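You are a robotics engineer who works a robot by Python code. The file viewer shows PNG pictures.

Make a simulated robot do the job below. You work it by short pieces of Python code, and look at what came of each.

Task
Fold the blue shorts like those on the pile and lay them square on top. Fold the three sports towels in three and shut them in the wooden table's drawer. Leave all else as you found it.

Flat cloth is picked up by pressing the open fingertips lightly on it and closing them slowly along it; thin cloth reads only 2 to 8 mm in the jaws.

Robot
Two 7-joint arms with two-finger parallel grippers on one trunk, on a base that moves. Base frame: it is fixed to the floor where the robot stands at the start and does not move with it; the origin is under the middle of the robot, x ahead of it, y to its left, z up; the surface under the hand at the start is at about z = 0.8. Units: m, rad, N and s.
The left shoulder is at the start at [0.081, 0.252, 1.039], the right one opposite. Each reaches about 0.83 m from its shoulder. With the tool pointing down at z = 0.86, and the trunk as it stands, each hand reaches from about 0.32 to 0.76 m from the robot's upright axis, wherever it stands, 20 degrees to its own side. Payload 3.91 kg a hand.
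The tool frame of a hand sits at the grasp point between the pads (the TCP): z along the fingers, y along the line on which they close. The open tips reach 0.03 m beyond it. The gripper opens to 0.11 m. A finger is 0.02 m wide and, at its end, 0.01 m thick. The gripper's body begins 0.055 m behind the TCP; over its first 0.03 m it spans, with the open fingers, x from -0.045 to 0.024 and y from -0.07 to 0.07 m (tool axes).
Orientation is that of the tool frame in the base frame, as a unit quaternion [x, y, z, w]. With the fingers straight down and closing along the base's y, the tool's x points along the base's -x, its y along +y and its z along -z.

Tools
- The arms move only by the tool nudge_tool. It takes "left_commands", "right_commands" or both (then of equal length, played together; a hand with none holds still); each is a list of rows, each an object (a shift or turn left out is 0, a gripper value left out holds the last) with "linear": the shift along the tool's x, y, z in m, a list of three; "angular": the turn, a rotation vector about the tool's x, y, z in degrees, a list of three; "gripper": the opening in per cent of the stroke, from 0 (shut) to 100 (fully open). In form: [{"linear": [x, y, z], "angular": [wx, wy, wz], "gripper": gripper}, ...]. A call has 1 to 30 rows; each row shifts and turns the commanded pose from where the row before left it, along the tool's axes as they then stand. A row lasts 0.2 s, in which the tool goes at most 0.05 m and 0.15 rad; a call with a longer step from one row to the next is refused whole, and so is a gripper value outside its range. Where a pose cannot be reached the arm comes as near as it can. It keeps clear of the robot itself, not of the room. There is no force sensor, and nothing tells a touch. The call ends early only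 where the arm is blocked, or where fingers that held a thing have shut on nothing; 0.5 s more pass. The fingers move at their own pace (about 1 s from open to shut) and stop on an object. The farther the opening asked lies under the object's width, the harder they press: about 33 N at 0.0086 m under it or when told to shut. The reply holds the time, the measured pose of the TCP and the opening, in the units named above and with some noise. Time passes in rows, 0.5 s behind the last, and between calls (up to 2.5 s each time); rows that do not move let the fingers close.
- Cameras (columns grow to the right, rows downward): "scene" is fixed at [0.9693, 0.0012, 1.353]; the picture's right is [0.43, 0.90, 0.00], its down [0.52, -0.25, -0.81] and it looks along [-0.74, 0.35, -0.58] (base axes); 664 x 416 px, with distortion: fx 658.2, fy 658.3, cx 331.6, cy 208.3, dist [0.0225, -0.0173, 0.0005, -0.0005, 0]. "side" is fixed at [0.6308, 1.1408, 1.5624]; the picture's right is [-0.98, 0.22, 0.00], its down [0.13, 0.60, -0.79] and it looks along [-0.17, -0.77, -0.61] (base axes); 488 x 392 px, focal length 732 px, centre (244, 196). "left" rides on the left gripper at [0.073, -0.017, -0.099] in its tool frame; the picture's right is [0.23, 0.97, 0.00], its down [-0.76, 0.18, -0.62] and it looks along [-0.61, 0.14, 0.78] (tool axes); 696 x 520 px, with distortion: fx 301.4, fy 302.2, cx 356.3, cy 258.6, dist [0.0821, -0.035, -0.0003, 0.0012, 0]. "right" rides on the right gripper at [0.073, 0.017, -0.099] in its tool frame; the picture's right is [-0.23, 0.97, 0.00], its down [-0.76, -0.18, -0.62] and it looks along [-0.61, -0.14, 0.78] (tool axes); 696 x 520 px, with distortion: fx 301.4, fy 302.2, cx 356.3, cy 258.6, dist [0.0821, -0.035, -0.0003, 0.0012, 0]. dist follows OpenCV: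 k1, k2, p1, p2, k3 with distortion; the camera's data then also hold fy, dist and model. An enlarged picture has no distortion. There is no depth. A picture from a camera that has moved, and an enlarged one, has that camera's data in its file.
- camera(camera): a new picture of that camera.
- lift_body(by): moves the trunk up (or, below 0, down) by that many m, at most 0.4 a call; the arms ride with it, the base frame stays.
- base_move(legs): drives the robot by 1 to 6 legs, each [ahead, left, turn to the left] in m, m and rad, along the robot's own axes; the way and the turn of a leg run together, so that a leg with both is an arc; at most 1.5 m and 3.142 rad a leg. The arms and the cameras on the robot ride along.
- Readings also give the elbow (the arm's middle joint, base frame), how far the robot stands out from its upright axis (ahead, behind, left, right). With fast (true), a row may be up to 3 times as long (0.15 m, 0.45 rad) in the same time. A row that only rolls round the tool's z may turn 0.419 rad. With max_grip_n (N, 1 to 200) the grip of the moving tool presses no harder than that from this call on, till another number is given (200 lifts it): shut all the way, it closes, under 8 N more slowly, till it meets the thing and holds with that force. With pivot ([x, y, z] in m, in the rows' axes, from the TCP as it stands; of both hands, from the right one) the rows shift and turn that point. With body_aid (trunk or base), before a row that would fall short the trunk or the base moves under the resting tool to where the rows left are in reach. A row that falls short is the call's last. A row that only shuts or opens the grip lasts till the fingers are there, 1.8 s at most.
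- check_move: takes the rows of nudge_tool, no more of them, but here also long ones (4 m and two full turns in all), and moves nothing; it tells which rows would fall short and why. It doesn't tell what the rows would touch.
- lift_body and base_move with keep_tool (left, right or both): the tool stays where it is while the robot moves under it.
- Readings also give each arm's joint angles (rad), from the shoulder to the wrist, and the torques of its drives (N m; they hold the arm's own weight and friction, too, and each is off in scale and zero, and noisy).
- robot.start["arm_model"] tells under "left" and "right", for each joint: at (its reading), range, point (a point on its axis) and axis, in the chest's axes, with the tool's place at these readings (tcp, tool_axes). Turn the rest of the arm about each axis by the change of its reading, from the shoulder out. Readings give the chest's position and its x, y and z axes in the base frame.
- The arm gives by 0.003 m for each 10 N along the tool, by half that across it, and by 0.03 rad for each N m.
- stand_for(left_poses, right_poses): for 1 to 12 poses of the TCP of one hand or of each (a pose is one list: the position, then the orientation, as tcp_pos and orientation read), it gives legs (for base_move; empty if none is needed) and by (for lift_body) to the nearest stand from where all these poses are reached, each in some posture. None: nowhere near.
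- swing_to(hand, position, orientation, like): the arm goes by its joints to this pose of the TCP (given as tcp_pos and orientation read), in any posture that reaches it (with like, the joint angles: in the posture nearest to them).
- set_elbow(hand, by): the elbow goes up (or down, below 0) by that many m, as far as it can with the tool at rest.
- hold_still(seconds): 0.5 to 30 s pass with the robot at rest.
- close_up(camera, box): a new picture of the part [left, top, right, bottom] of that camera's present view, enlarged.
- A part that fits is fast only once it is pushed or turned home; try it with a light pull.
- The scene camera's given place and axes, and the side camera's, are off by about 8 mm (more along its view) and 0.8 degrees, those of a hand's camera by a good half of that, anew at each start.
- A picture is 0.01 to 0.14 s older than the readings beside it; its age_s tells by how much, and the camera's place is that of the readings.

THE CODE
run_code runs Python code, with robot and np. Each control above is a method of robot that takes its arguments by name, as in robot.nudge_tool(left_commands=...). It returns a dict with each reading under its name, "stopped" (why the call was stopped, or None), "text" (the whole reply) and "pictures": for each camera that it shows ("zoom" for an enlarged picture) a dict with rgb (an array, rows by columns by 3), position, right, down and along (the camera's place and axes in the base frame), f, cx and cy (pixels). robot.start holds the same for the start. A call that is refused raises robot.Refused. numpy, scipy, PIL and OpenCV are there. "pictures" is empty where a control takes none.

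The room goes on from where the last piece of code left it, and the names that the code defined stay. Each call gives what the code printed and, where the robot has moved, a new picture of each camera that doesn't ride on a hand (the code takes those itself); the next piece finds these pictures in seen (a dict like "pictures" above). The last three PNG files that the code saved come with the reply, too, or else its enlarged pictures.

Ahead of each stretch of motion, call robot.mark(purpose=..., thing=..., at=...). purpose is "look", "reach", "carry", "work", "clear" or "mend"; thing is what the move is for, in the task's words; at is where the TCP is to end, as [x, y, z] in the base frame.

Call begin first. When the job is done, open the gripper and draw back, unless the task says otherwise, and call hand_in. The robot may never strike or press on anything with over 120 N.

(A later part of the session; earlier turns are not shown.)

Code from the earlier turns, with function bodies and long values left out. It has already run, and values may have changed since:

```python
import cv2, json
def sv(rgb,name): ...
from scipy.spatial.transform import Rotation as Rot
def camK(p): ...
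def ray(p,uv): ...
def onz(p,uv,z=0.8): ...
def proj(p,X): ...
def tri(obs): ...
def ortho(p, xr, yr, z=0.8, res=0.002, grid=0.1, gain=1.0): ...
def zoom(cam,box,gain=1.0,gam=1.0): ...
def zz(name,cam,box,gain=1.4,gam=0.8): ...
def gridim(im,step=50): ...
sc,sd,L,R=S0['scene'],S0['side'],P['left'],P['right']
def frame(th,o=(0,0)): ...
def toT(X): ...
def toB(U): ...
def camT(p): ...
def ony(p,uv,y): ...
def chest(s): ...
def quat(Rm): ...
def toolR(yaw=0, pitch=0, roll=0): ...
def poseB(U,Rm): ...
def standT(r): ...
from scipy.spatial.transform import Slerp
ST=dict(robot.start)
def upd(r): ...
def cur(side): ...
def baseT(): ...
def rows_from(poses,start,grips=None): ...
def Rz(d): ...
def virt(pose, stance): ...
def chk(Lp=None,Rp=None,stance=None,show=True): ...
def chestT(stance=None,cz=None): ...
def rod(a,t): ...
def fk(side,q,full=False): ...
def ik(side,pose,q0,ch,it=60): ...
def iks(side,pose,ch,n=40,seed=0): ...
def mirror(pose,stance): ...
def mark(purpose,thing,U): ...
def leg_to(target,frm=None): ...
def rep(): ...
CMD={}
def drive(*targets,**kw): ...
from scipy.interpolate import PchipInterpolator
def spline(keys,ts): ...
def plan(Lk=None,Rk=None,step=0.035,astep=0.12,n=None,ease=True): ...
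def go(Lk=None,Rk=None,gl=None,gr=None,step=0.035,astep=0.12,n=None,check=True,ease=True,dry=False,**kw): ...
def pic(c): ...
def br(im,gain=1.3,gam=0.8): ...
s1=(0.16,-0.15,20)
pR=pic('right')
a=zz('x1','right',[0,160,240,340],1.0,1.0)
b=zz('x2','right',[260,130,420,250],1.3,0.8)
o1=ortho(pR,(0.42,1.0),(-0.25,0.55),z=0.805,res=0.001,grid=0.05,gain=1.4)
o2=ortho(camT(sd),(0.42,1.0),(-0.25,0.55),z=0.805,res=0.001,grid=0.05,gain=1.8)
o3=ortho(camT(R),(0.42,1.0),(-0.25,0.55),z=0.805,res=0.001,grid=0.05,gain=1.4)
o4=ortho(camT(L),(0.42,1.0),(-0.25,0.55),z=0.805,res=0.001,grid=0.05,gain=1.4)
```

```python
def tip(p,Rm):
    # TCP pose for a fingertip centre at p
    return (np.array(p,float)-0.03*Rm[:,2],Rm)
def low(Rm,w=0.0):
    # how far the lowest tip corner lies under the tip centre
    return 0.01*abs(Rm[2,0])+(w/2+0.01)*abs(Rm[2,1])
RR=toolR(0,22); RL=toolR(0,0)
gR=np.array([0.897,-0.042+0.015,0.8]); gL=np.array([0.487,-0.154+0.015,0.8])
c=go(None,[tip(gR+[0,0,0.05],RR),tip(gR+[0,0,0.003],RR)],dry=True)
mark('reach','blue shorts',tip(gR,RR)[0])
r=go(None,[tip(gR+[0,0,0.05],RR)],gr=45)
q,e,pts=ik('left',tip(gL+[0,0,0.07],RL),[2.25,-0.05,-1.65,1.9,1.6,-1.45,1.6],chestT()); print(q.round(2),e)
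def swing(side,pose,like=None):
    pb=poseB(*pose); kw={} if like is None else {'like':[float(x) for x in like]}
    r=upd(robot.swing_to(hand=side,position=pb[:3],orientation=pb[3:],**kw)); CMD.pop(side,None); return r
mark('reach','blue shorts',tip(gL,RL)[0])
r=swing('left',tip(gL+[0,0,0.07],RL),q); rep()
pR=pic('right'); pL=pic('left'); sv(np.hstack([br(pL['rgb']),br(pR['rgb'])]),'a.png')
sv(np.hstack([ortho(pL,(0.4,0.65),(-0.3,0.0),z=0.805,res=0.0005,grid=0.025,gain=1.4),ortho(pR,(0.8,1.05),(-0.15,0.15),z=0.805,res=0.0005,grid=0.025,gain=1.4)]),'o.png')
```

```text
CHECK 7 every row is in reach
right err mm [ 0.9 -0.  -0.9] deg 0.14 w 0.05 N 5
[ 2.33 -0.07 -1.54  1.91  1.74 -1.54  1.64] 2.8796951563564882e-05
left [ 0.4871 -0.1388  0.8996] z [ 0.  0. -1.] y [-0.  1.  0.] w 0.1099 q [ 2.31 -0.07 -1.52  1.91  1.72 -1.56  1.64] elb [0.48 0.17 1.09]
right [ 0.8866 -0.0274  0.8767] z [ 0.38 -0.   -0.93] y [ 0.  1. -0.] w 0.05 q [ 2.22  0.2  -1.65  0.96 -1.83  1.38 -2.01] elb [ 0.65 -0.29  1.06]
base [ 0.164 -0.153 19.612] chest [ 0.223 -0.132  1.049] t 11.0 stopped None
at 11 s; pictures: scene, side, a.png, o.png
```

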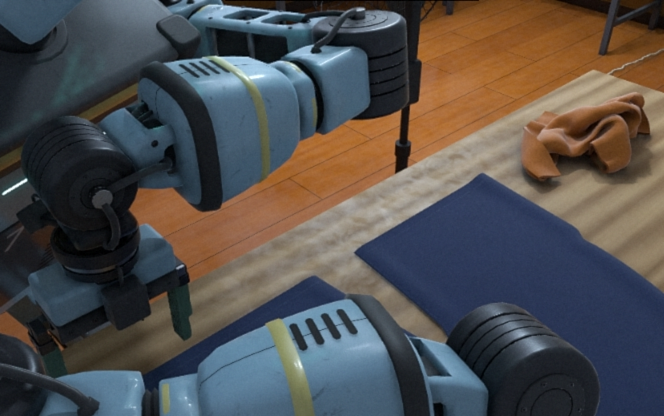

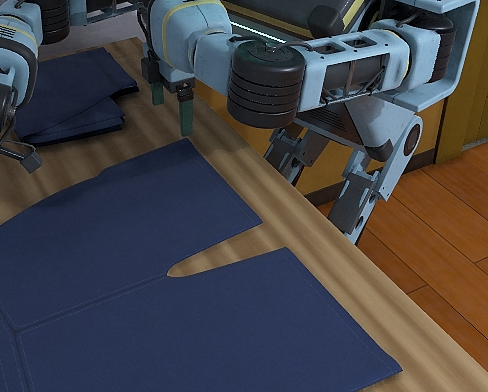

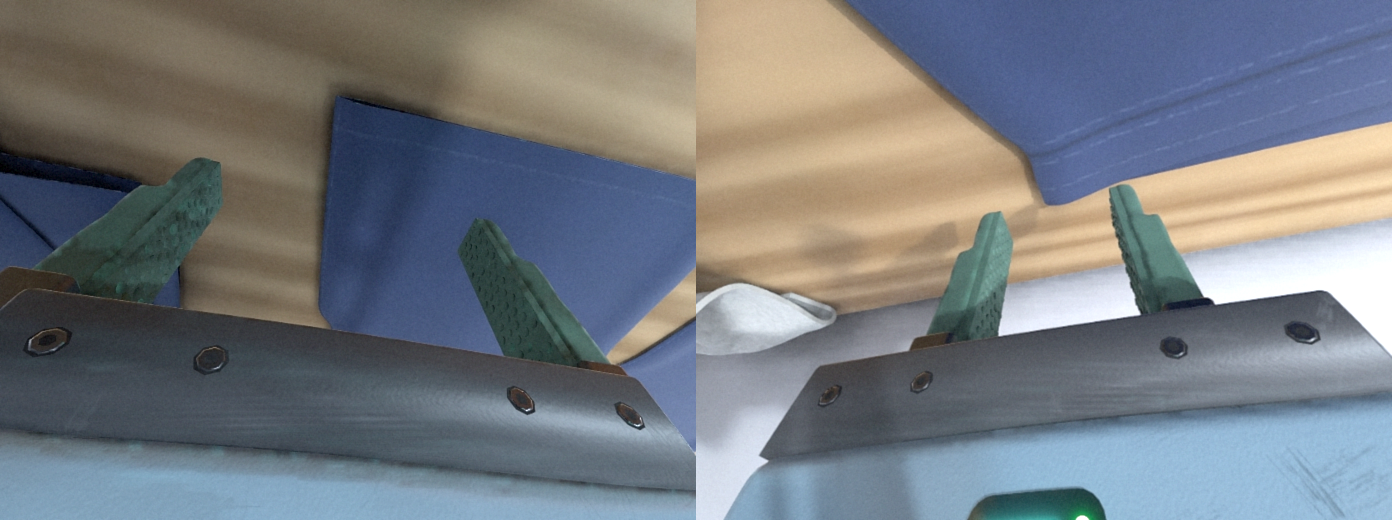

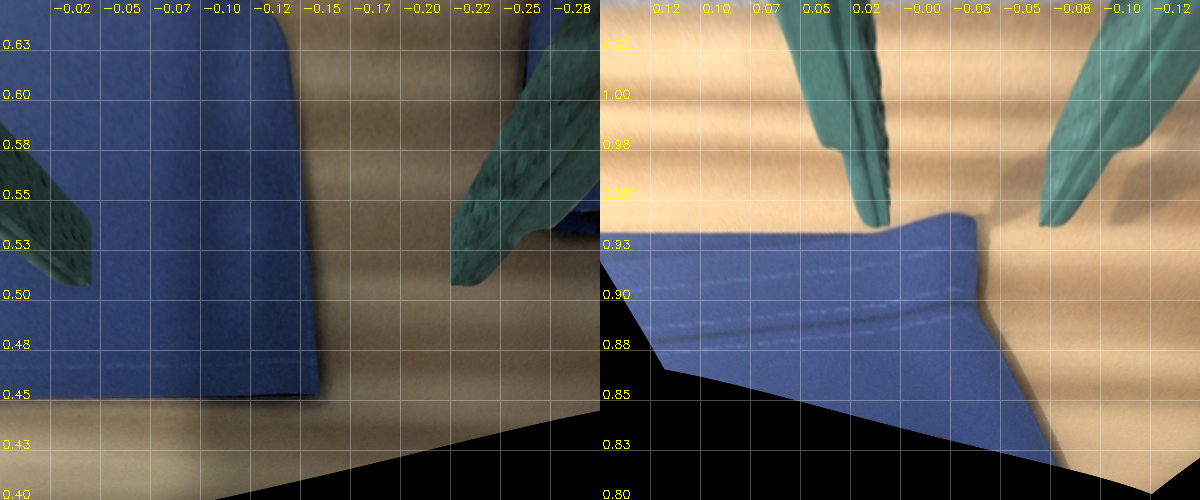

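```python
def jac(side):
    cp,cR=chestT(); p,Rm,pts,ax=fk(side,ST[side+'_joint angles'],True)
    return np.vstack([cR@np.cross(ax,p-pts).T,cR@ax.T])
def tau(side): return np.array(ST[side+'_joint torques'])
def dF(side,t0):
    J=jac(side); return -np.linalg.lstsq(J[:3].T,tau(side)-t0,rcond=None)[0]
gR=np.array([0.905,-0.040+0.016,0.8]); gL=np.array([0.485,-0.157+0.016,0.8])
r=go([tip(gL+[0,0,0.03],RL),tip(gL+[0,0,0.005],RL)],[tip(gR+[0,0,0.03],RR),tip(gR+[0,0,0.005+low(RR)],RR)],gl=45,step=0.015)
t0={s:tau(s) for s in ('left','right')}
r=go([tip(gL+[0,0,-0.002],RL)],[tip(gR+[0,0,-0.002+low(RR)],RR)],n=2)
for s in t0: print(s,(tau(s)-t0[s]).round(2),dF(s,t0[s]).round(1))
rep()
pR=pic('right'); pL=pic('left'); sv(np.hstack([br(pL['rgb']),br(pR['rgb'])]),'a.png')
```

```text
left err mm [ 0.2 -0.7  0.1] deg 0.29 w 0.0493 N 5
right err mm [ 0.5 -0.1 -0.1] deg 0.17 w 0.05 N 5
left err mm [ 0.  -0.9  6.1] deg 0.21 w 0.0493 N 2
right err mm [0.3 0.1 6. ] deg 0.6 w 0.0497 N 2
left [-4.07 -1.58 -4.59  0.21  0.05  0.53  0.02] [ 0.5  3.5 16.3]
right [-5.71 -0.78 -2.12  0.52  0.51  0.25 -0.06] [ 0.2 -1.   8.9]
left [ 0.485  -0.1419  0.8341] z [ 0.  0. -1.] y [-0.  1.  0.] w 0.0493 q [ 2.2  -0.09 -1.65  1.92  1.58 -1.48  1.66] elb [0.48 0.17 1.05]
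right [ 0.8941 -0.0239  0.8356] z [ 0.38  0.01 -0.92] y [0.   1.   0.01] w 0.0497 q [ 2.15  0.17 -1.67  0.88 -1.86  1.3  -2.02] elb [ 0.65 -0.28  1.03]
base [ 0.164 -0.153 19.612] chest [ 0.222 -0.132  1.049] t 13.0 stopped None
at 13 s; pictures: scene, side, a.png
```

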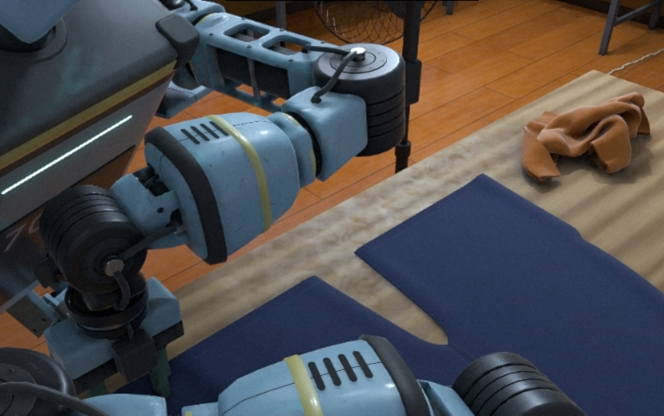

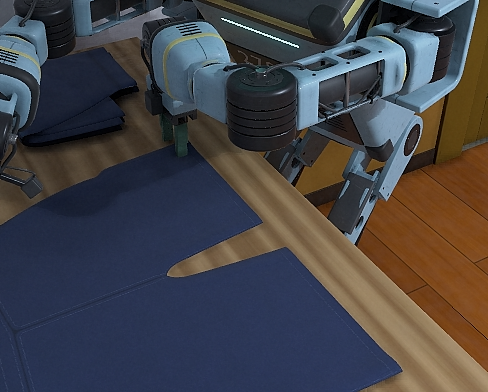

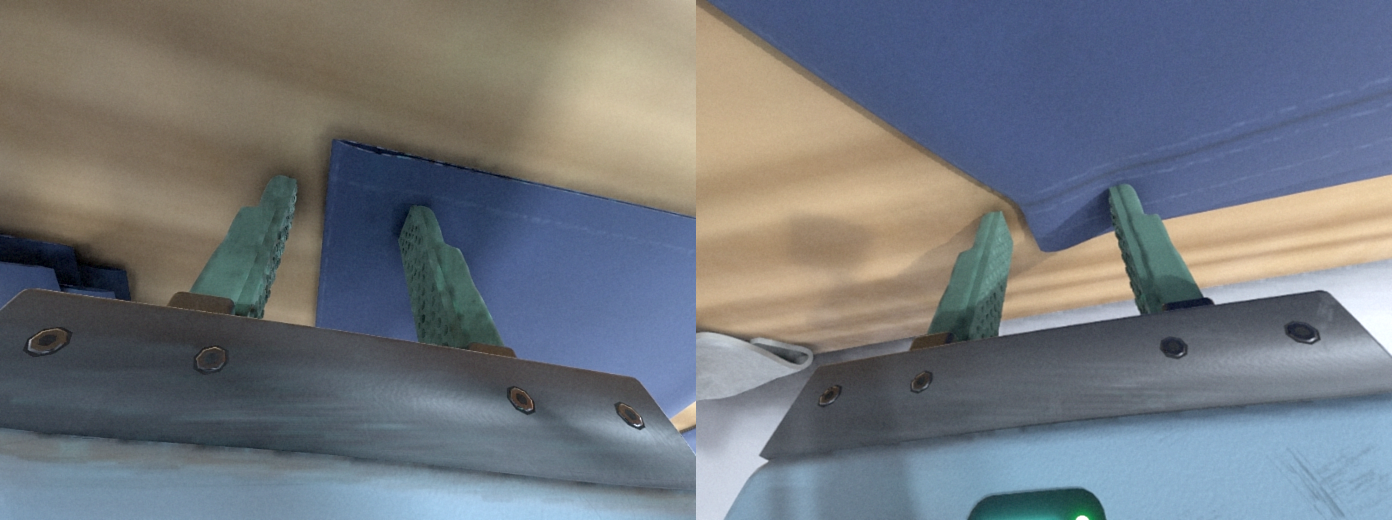

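```python
def pinch(shifts,g0,dz=0.0,n=7):
    # shifts: side -> total shift (table frame) while the jaws close from g0 (per cent)
    rows={};ends={}
    for s,sh in shifts.items():
        p,Rm=CMD.get(s) or cur(s); G=g0[s] if isinstance(g0,dict) else g0
        gs=list(np.linspace(G,13,n)[1:])+[0,None,None]
        fr=[(G-g)/G for g in gs[:n]]+[1,1]
        fr[n-1]=(fr[n-2]+1)/2
        poses=[(p+np.array(sh)*f+[0,0,dz],Rm) for f in fr]
        rows[s+'_commands']=rows_from(poses,(p,Rm),gs); ends[s]=poses[-1]
    r=upd(robot.nudge_tool(**rows))
    for s in ends:
        CMD[s]=ends[s]; print(s,'err mm',((cur(s)[0]-ends[s][0])*1000).round(1),'w',ST[s+'_width'],r['stopped'])
    return r
def both(name='a.png',gain=1.3):
    global pL,pR
    pR=pic('right'); pL=pic('left'); sv(np.hstack([br(pL['rgb'],gain),br(pR['rgb'],gain)]),name)
mark('work','blue shorts',CMD['left'][0]+[0,0.023,0])
r=pinch({'left':[0,0.022,0],'right':[0,0.022,0]},45,dz=0.003)
for s in t0: print(s,dF(s,t0[s]).round(1))
both()
a=zz('x1','left',[240,90,480,270],1.5); b=zz('x2','right',[240,120,480,300],1.3); sv(np.hstack([a,b]),'b.png')
```

```text
left err mm [ 0.4 -2.   3.1] w 0.0046 None
right err mm [ 0.8 -1.5  4.1] w 0.0077 None
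left [ 1.5 -1.6  7.7]
right [-2.9 -4.   6.3]
at 15 s; pictures: scene, side, a.png, b.png
```

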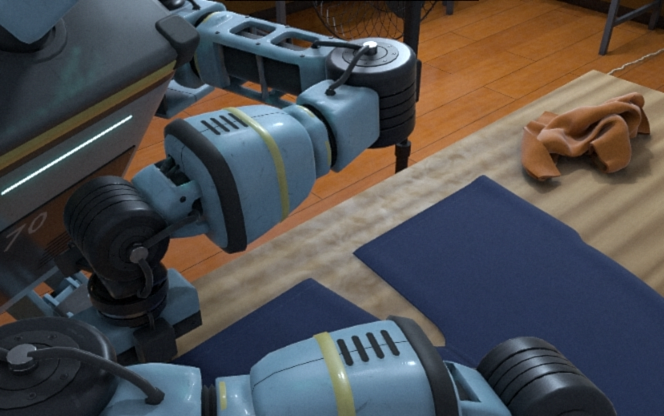

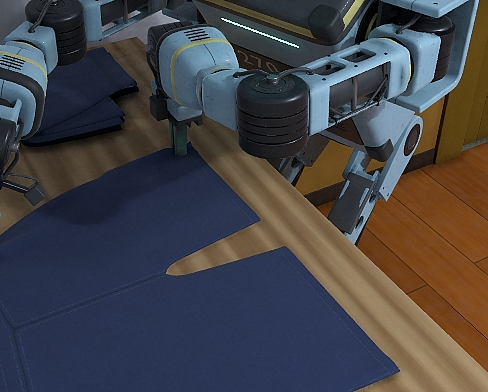

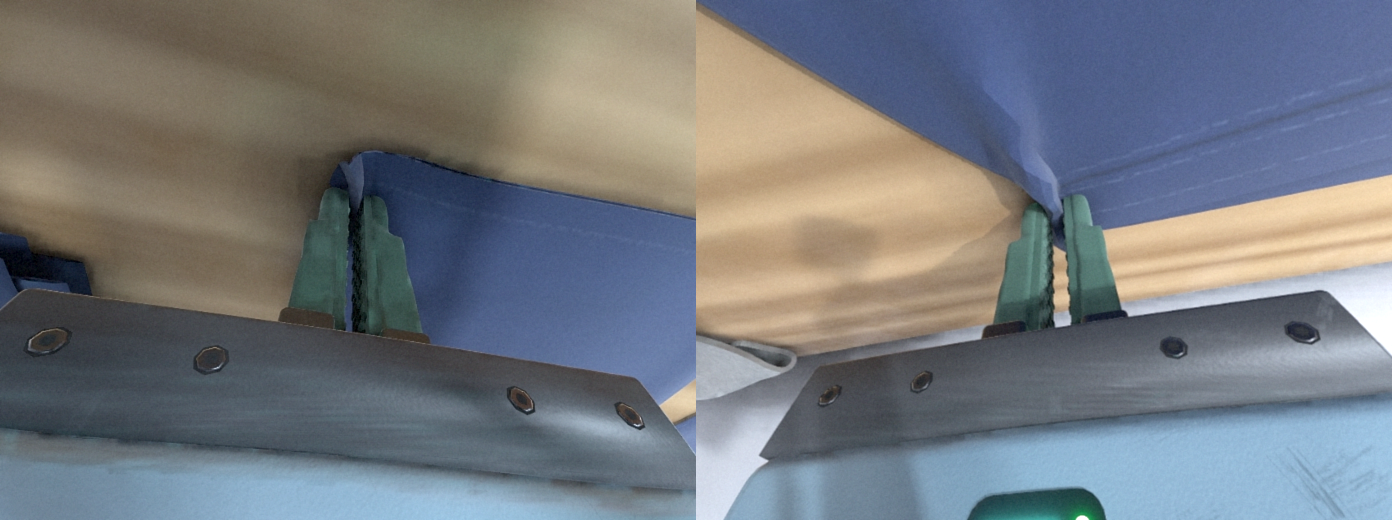

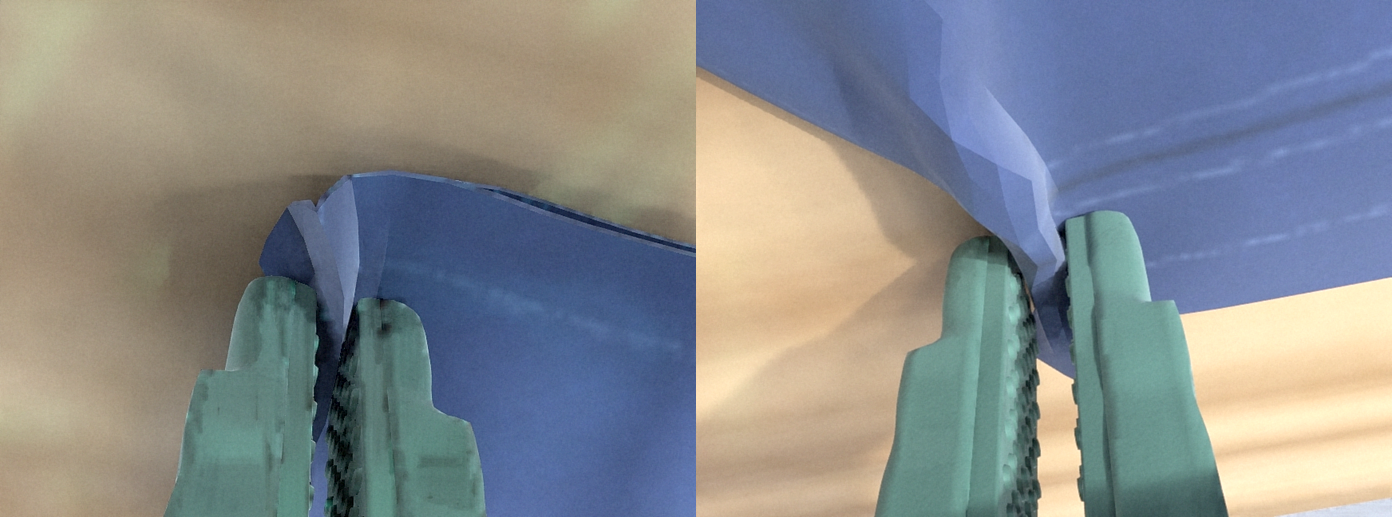

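```python
b=baseT(); s2=(b[0],b[1]+0.28,b[2])
L1=tip([0.487,-0.10,0.87],toolR(0,-4)); L2=tip([0.49,0.012,1.0],toolR(0,-15,-5))
R1=tip([0.903,0.0,0.835],toolR(0,25)); R2=tip([0.897,0.018,0.88],toolR(0,30))
sh=np.array([0,0.28,0])
L3=(L2[0]+sh,L2[1]); R3=(R2[0]+sh,R2[1])
L4=tip([0.485,0.433,0.82],toolR(0,-5,-30)); R4=tip([0.903,0.318,0.818],toolR(0,33,-5))
chk([L1,L2,L3,L4],[R1,R2,R3,R4],[b,b,s2,s2])
mark('work','blue shorts',L4[0])
r=go([L1,L2],[R1,R2],step=0.025); rep(); both()
```

```text
every row is in reach
left err mm [1.1 0.2 0.5] deg 0.24 w 0.0024 N 10
right err mm [ 1.6 -0.2 -0.2] deg 0.04 w 0.0073 N 10
left [0.4988 0.0148 1.0294] z [-0.26 -0.09 -0.96] y [-0.02  1.   -0.08] w 0.0024 q [ 2.43  0.35 -1.34  1.83  2.19 -1.81  1.28] elb [0.42 0.3  1.13]
right [0.8836 0.0178 0.9058] z [ 0.5  -0.   -0.87] y [-0.  1. -0.] w 0.0073 q [ 2.26  0.08 -1.68  0.9  -1.91  1.35 -1.93] elb [ 0.64 -0.25  1.07]
base [ 0.164 -0.153 19.612] chest [ 0.223 -0.132  1.05 ] t 17.4 stopped None
at 18 s; pictures: scene, side, a.png
```

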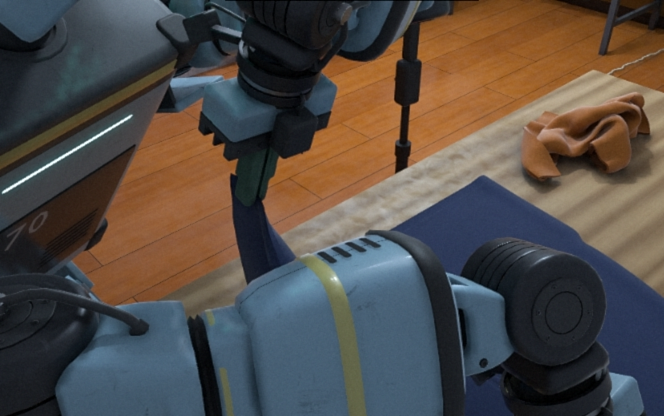

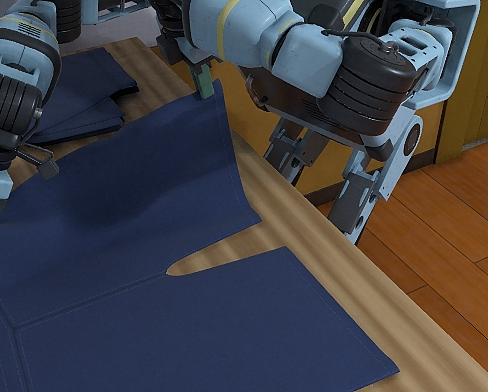

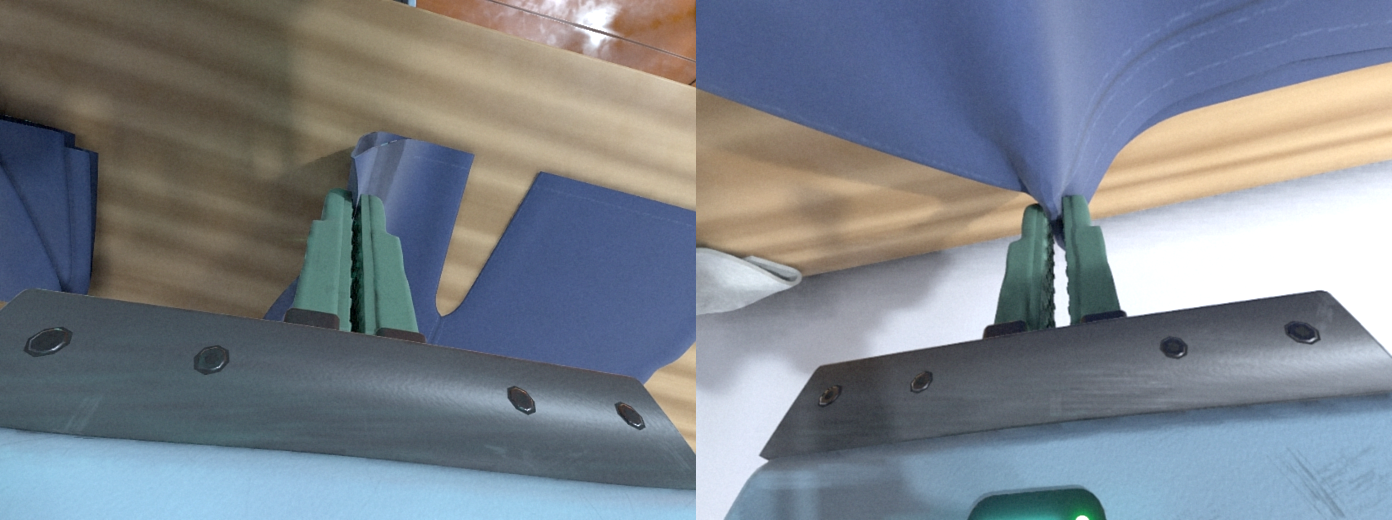

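```python
r=drive(s2); rep(); both()
```

```text
left [0.4956 0.2948 1.0288] z [-0.26 -0.09 -0.96] y [-0.03  1.   -0.08] w 0.0024 q [ 2.42  0.35 -1.34  1.83  2.19 -1.81  1.28] elb [0.41 0.58 1.13]
right [0.8802 0.301  0.9052] z [ 0.5   0.   -0.87] y [-0.01  1.   -0.  ] w 0.0073 q [ 2.26  0.08 -1.68  0.9  -1.91  1.35 -1.93] elb [0.63 0.03 1.07]
base [ 0.157  0.126 20.185] chest [0.221 0.146 1.05 ] t 21.0 stopped None
at 22 s; pictures: scene, side, a.png
```

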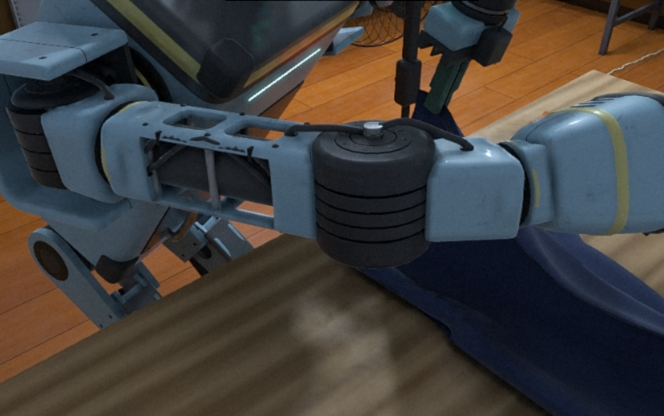

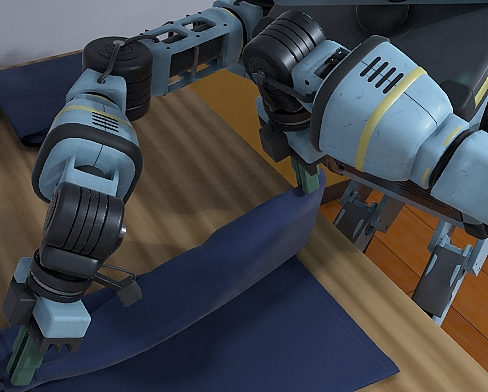

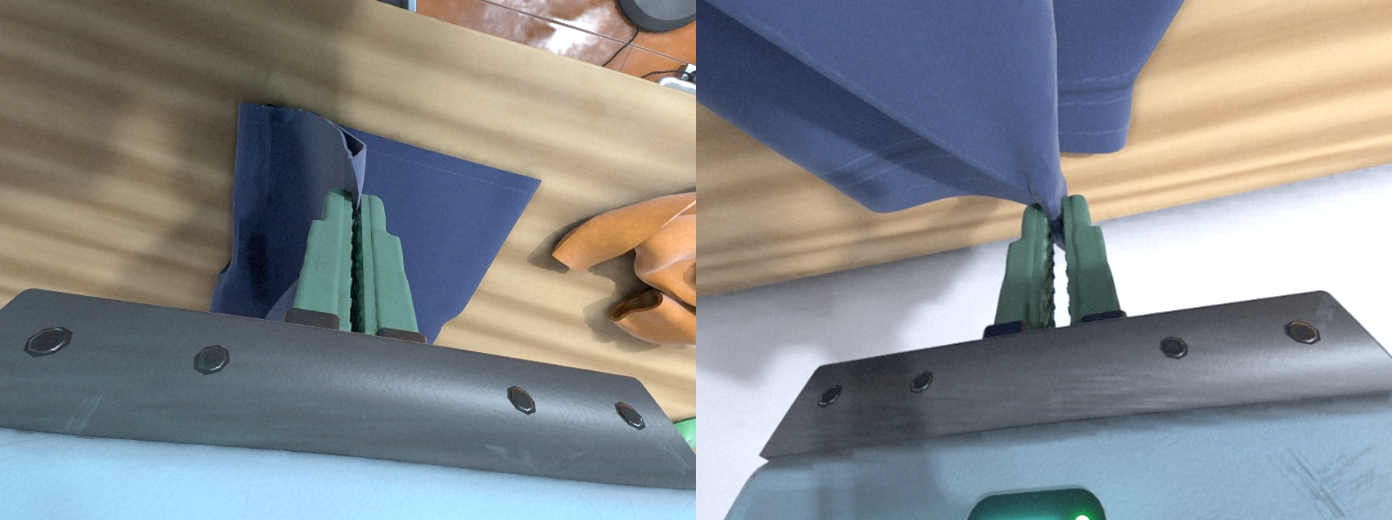

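```python
print('fan foot rim',onz(pL,[(618,0),(632,23),(655,31),(680,29),(695,24)],0.03).round(2))
sv(np.hstack([ortho(pL,(0.4,0.75),(0.1,0.55),z=0.805,res=0.0006,grid=0.025,gain=1.4),ortho(pR,(0.7,1.05),(0.0,0.45),z=0.805,res=0.0006,grid=0.025,gain=1.4)]),'o.png')
```

```text
fan foot rim [[-0.04  0.89  0.03]
 [ 0.    0.96  0.03]
 [ 0.    1.03  0.03]
 [-0.02  1.1   0.03]
 [-0.05  1.14  0.03]]
at 22 s; pictures: o.png
```

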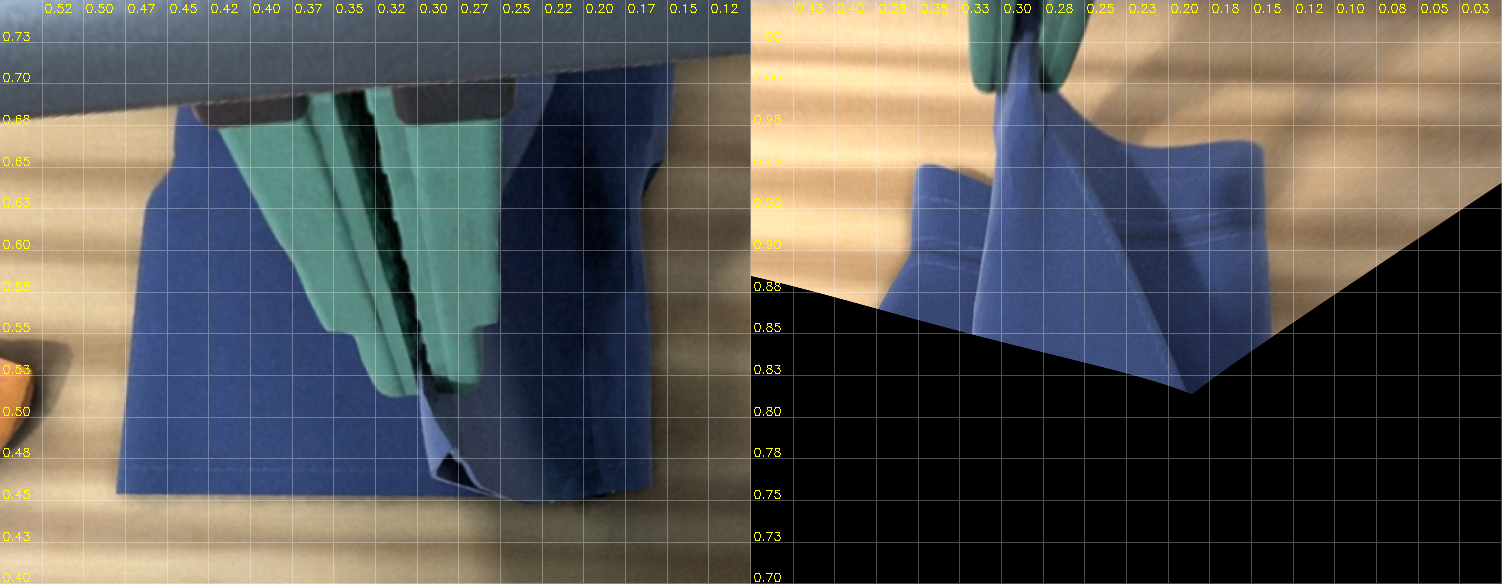

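```python
La=tip([0.488,0.40,0.91],toolR(0,-10,-20)); Ra=tip([0.90,0.317,0.855],toolR(0,32,-3))
L4=tip([0.487,0.44,0.822],toolR(0,-3,-32)); R4=tip([0.903,0.322,0.821],toolR(0,33,-5))
r=go([La,L4],[Ra,R4],step=0.025); rep(); both()
sv(np.hstack([ortho(pL,(0.4,0.75),(0.1,0.55),z=0.808,res=0.0006,grid=0.025,gain=1.4),ortho(pR,(0.7,1.05),(0.0,0.45),z=0.808,res=0.0006,grid=0.025,gain=1.4)]),'o.png')
```

```text
left err mm [-0.8 -0.3 -0.2] deg 0.36 w 0.0024 N 10
right err mm [-0.2  0.6  0.9] deg 0.31 w 0.0073 N 10
left [0.4875 0.4556 0.8472] z [-0.04 -0.53 -0.85] y [-0.03  0.85 -0.53] w 0.0024 q [ 1.86  1.05 -1.31  2.05  1.92 -1.35  0.6 ] elb [0.23 0.71 0.99]
right [0.8865 0.3252 0.847 ] z [ 0.54 -0.09 -0.83] y [ 0.05  1.   -0.07] w 0.0073 q [ 2.15 -0.11 -1.76  0.6  -1.98  1.29 -1.94] elb [0.61 0.09 1.03]
base [ 0.157  0.126 20.185] chest [0.221 0.146 1.051] t 24.1 stopped None
at 24 s; pictures: scene, side, a.png, o.png
```

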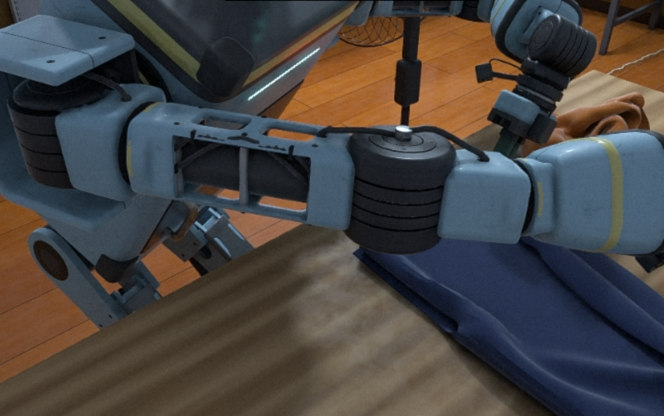

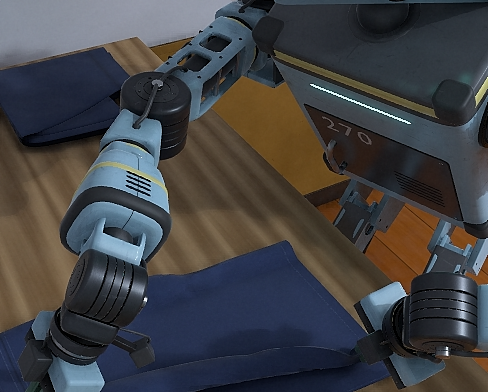

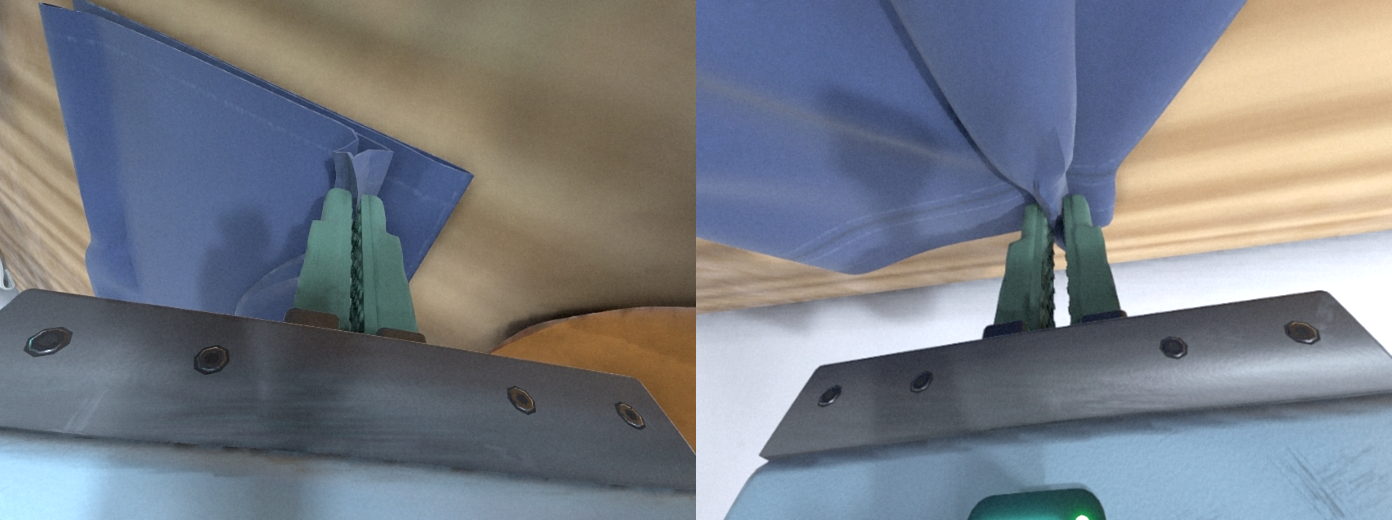

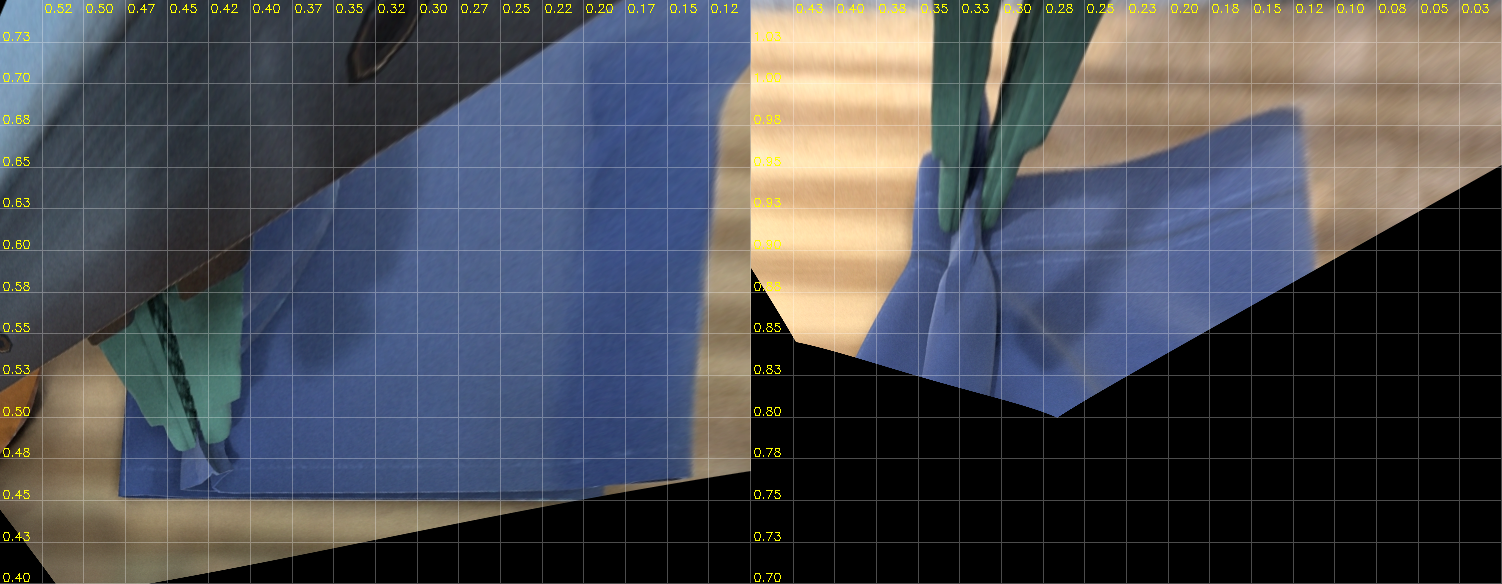

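```python
a=zz('x1','side',[60,220,400,392],1.8,0.7); b=zz('x2','scene',[330,220,664,416],1.8,0.7)
sv(np.vstack([cv2.resize(a,(1200,int(1200*a.shape[0]/a.shape[1]))),cv2.resize(b,(1200,int(1200*b.shape[0]/b.shape[1])))]),'a.png')
```

```text
at 24 s; pictures: a.png
```

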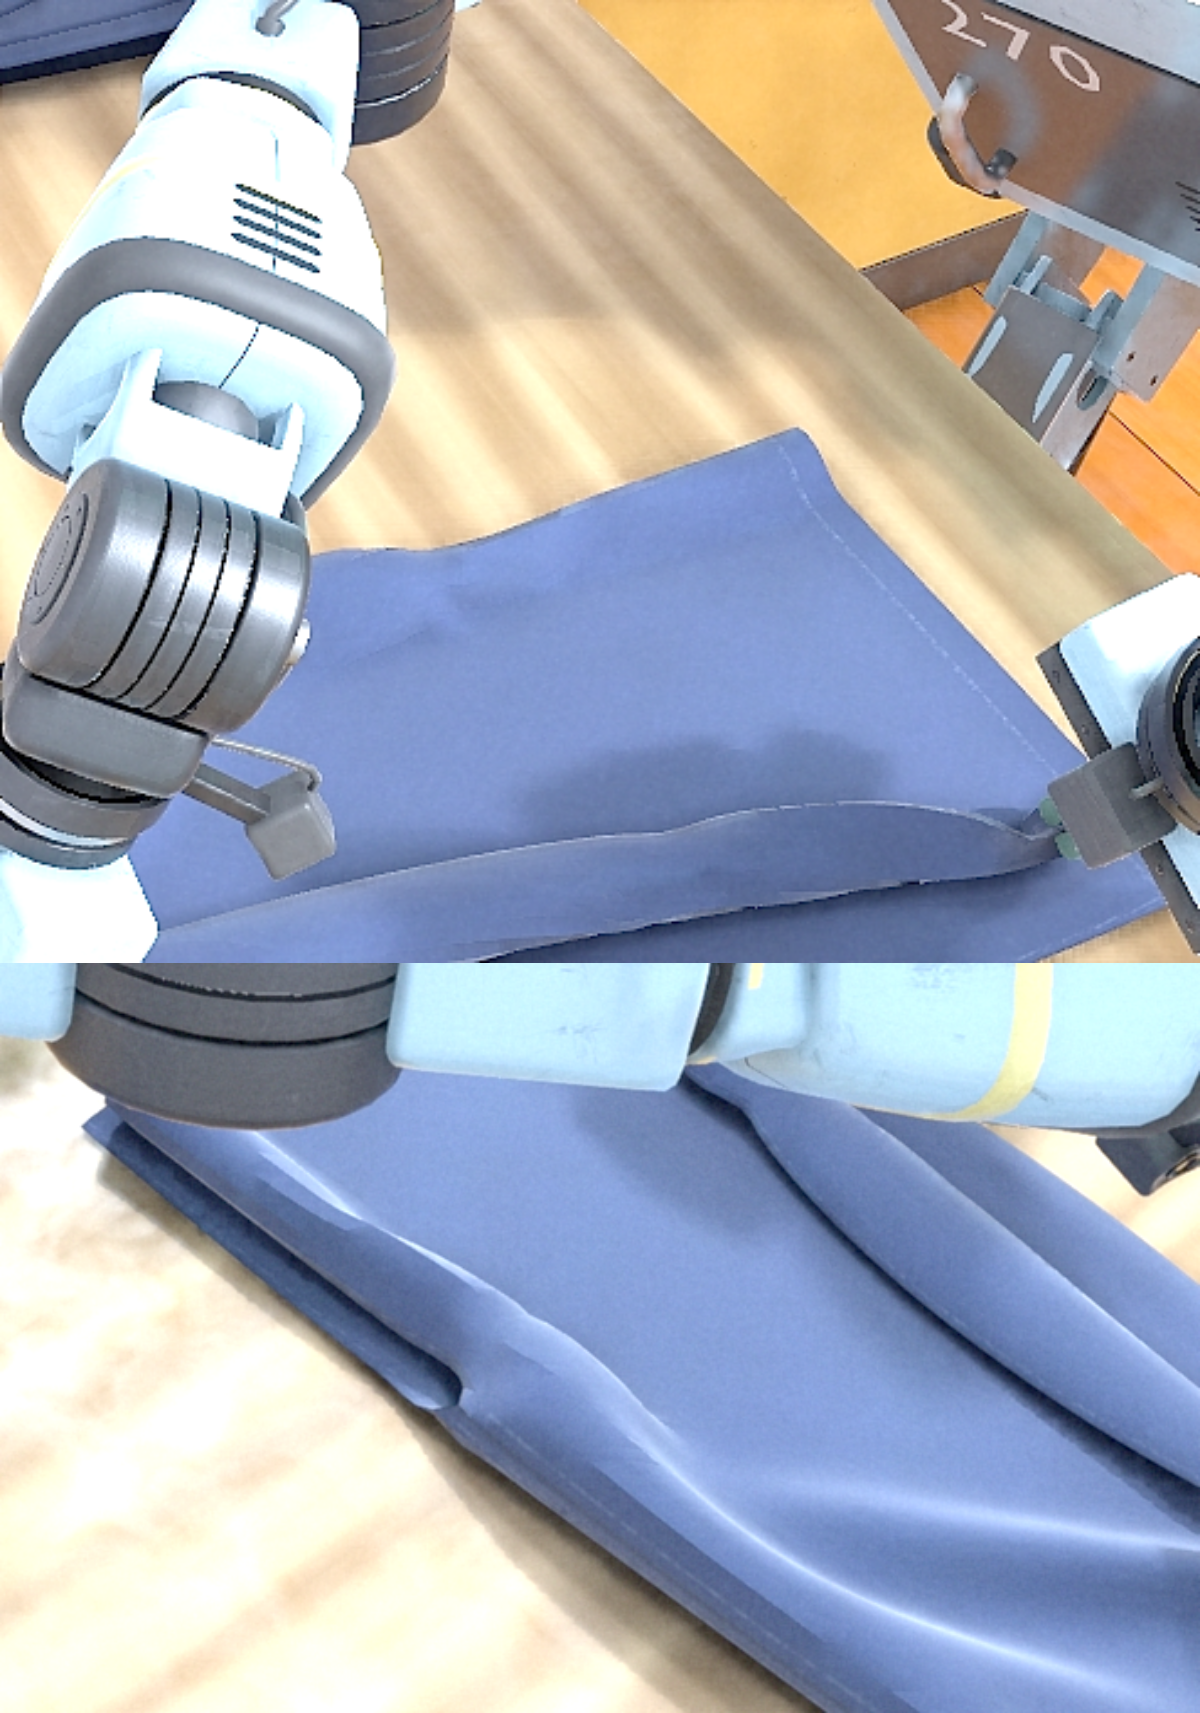

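```python
Lr1=tip([0.487,0.462,0.837],toolR(0,-3,-32)); Lr2=tip([0.487,0.495,0.86],toolR(0,-3,-25)); Lr3=tip([0.53,0.48,0.95],toolR(0,0,-15))
Rr1=tip([0.90,0.342,0.826],toolR(0,36,0)); Rr2=tip([0.892,0.365,0.845],toolR(0,38,3)); Rr3=tip([0.85,0.30,0.94],toolR(0,30,0))
mark('clear','blue shorts',Lr3[0])
go([Lr1,Lr2,Lr3],[Rr1,Rr2,Rr3],dry=True)
r=go([Lr1,Lr2],[Rr1,Rr2],gl=[5,35,50],gr=[8,35,50],n=6)
r=go([Lr3],[Rr3]); rep(); both()
```

```text
CHECK 6 every row is in reach
left err mm [ 0.2 -0.2  0.5] deg 0.28 w 0.0553 N 6
right err mm [ 0.   0.1 -0.1] deg 0.39 w 0.0549 N 6
left err mm [-0.6 -0.  -0.1] deg 0.07 w 0.0553 N 4
right err mm [ 0.4 -0.3  0.3] deg 0.24 w 0.0549 N 4
left [0.5294 0.4877 0.9789] z [-0.   -0.26 -0.97] y [-0.    0.97 -0.26] w 0.0553 q [ 2.19  0.89 -1.24  1.88  1.92 -1.74  0.73] elb [0.29 0.69 1.06]
right [0.8354 0.2997 0.9663] z [ 0.5   0.   -0.86] y [-0.  1.  0.] w 0.0549 q [ 2.37  0.14 -1.66  1.12 -1.86  1.48 -1.81] elb [0.64 0.01 1.11]
base [ 0.157  0.126 20.185] chest [0.221 0.146 1.051] t 27.3 stopped None
at 27 s; pictures: scene, side, a.png
```

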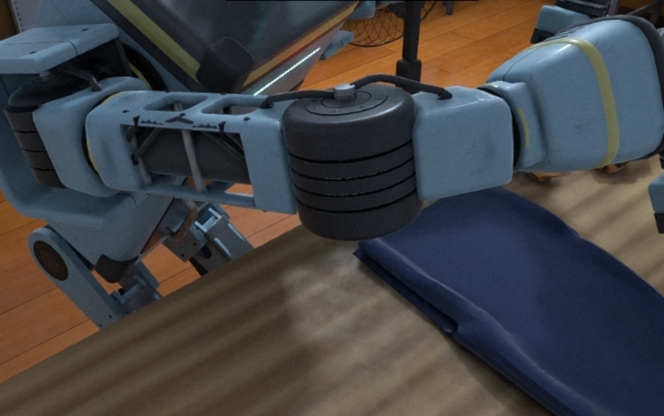

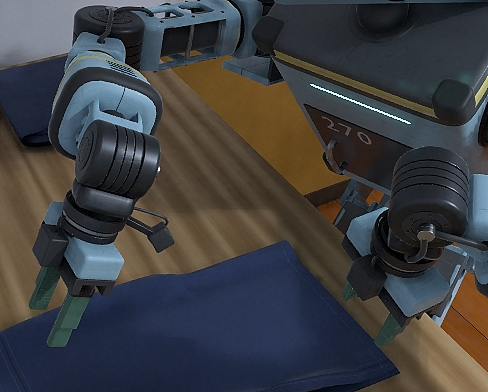

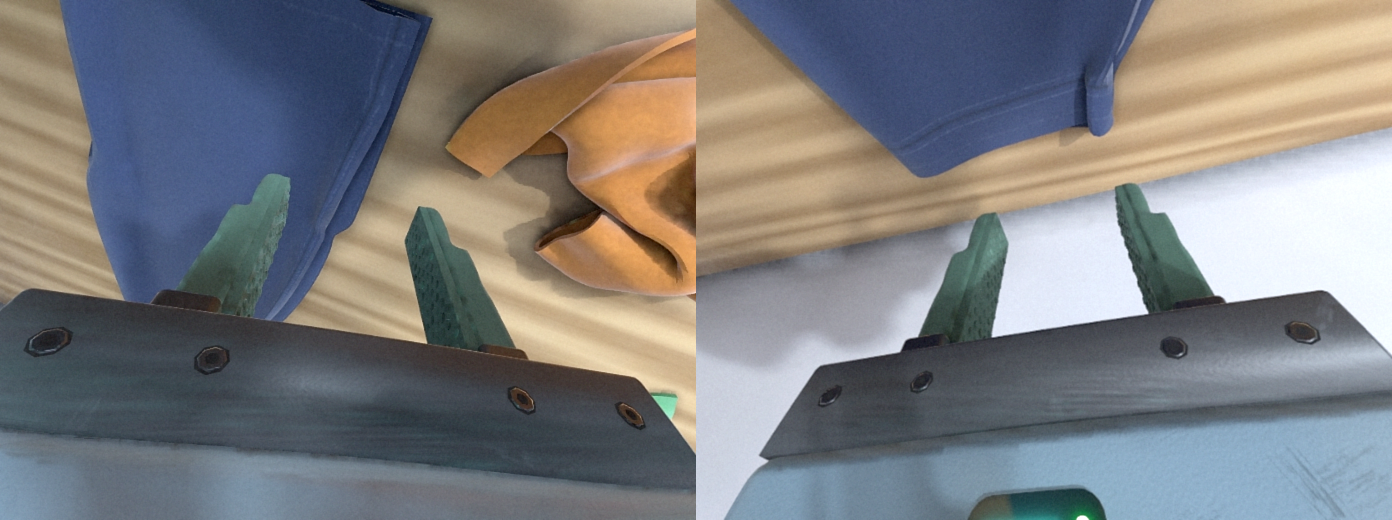

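```python
a=zz('x1','right',[320,30,480,150],1.5,0.8); b=zz('x2','left',[280,0,480,150],1.5,0.8); c=zz('x3','left',[220,150,420,320],1.5,0.8); d=zz('x4','right',[150,70,330,205],1.5,0.8)
sv(np.vstack([np.hstack([a,b]),np.hstack([d,c])]),'a.png')
sdn=pic('side'); scn=pic('scene')
sv(np.hstack([ortho(p,(0.4,1.02),(0.1,0.52),z=0.81,res=0.001,grid=0.05,gain=1.5) for p in (pL,pR,sdn,scn)]),'o.png')
```

```text
at 27 s; pictures: a.png, o.png
```

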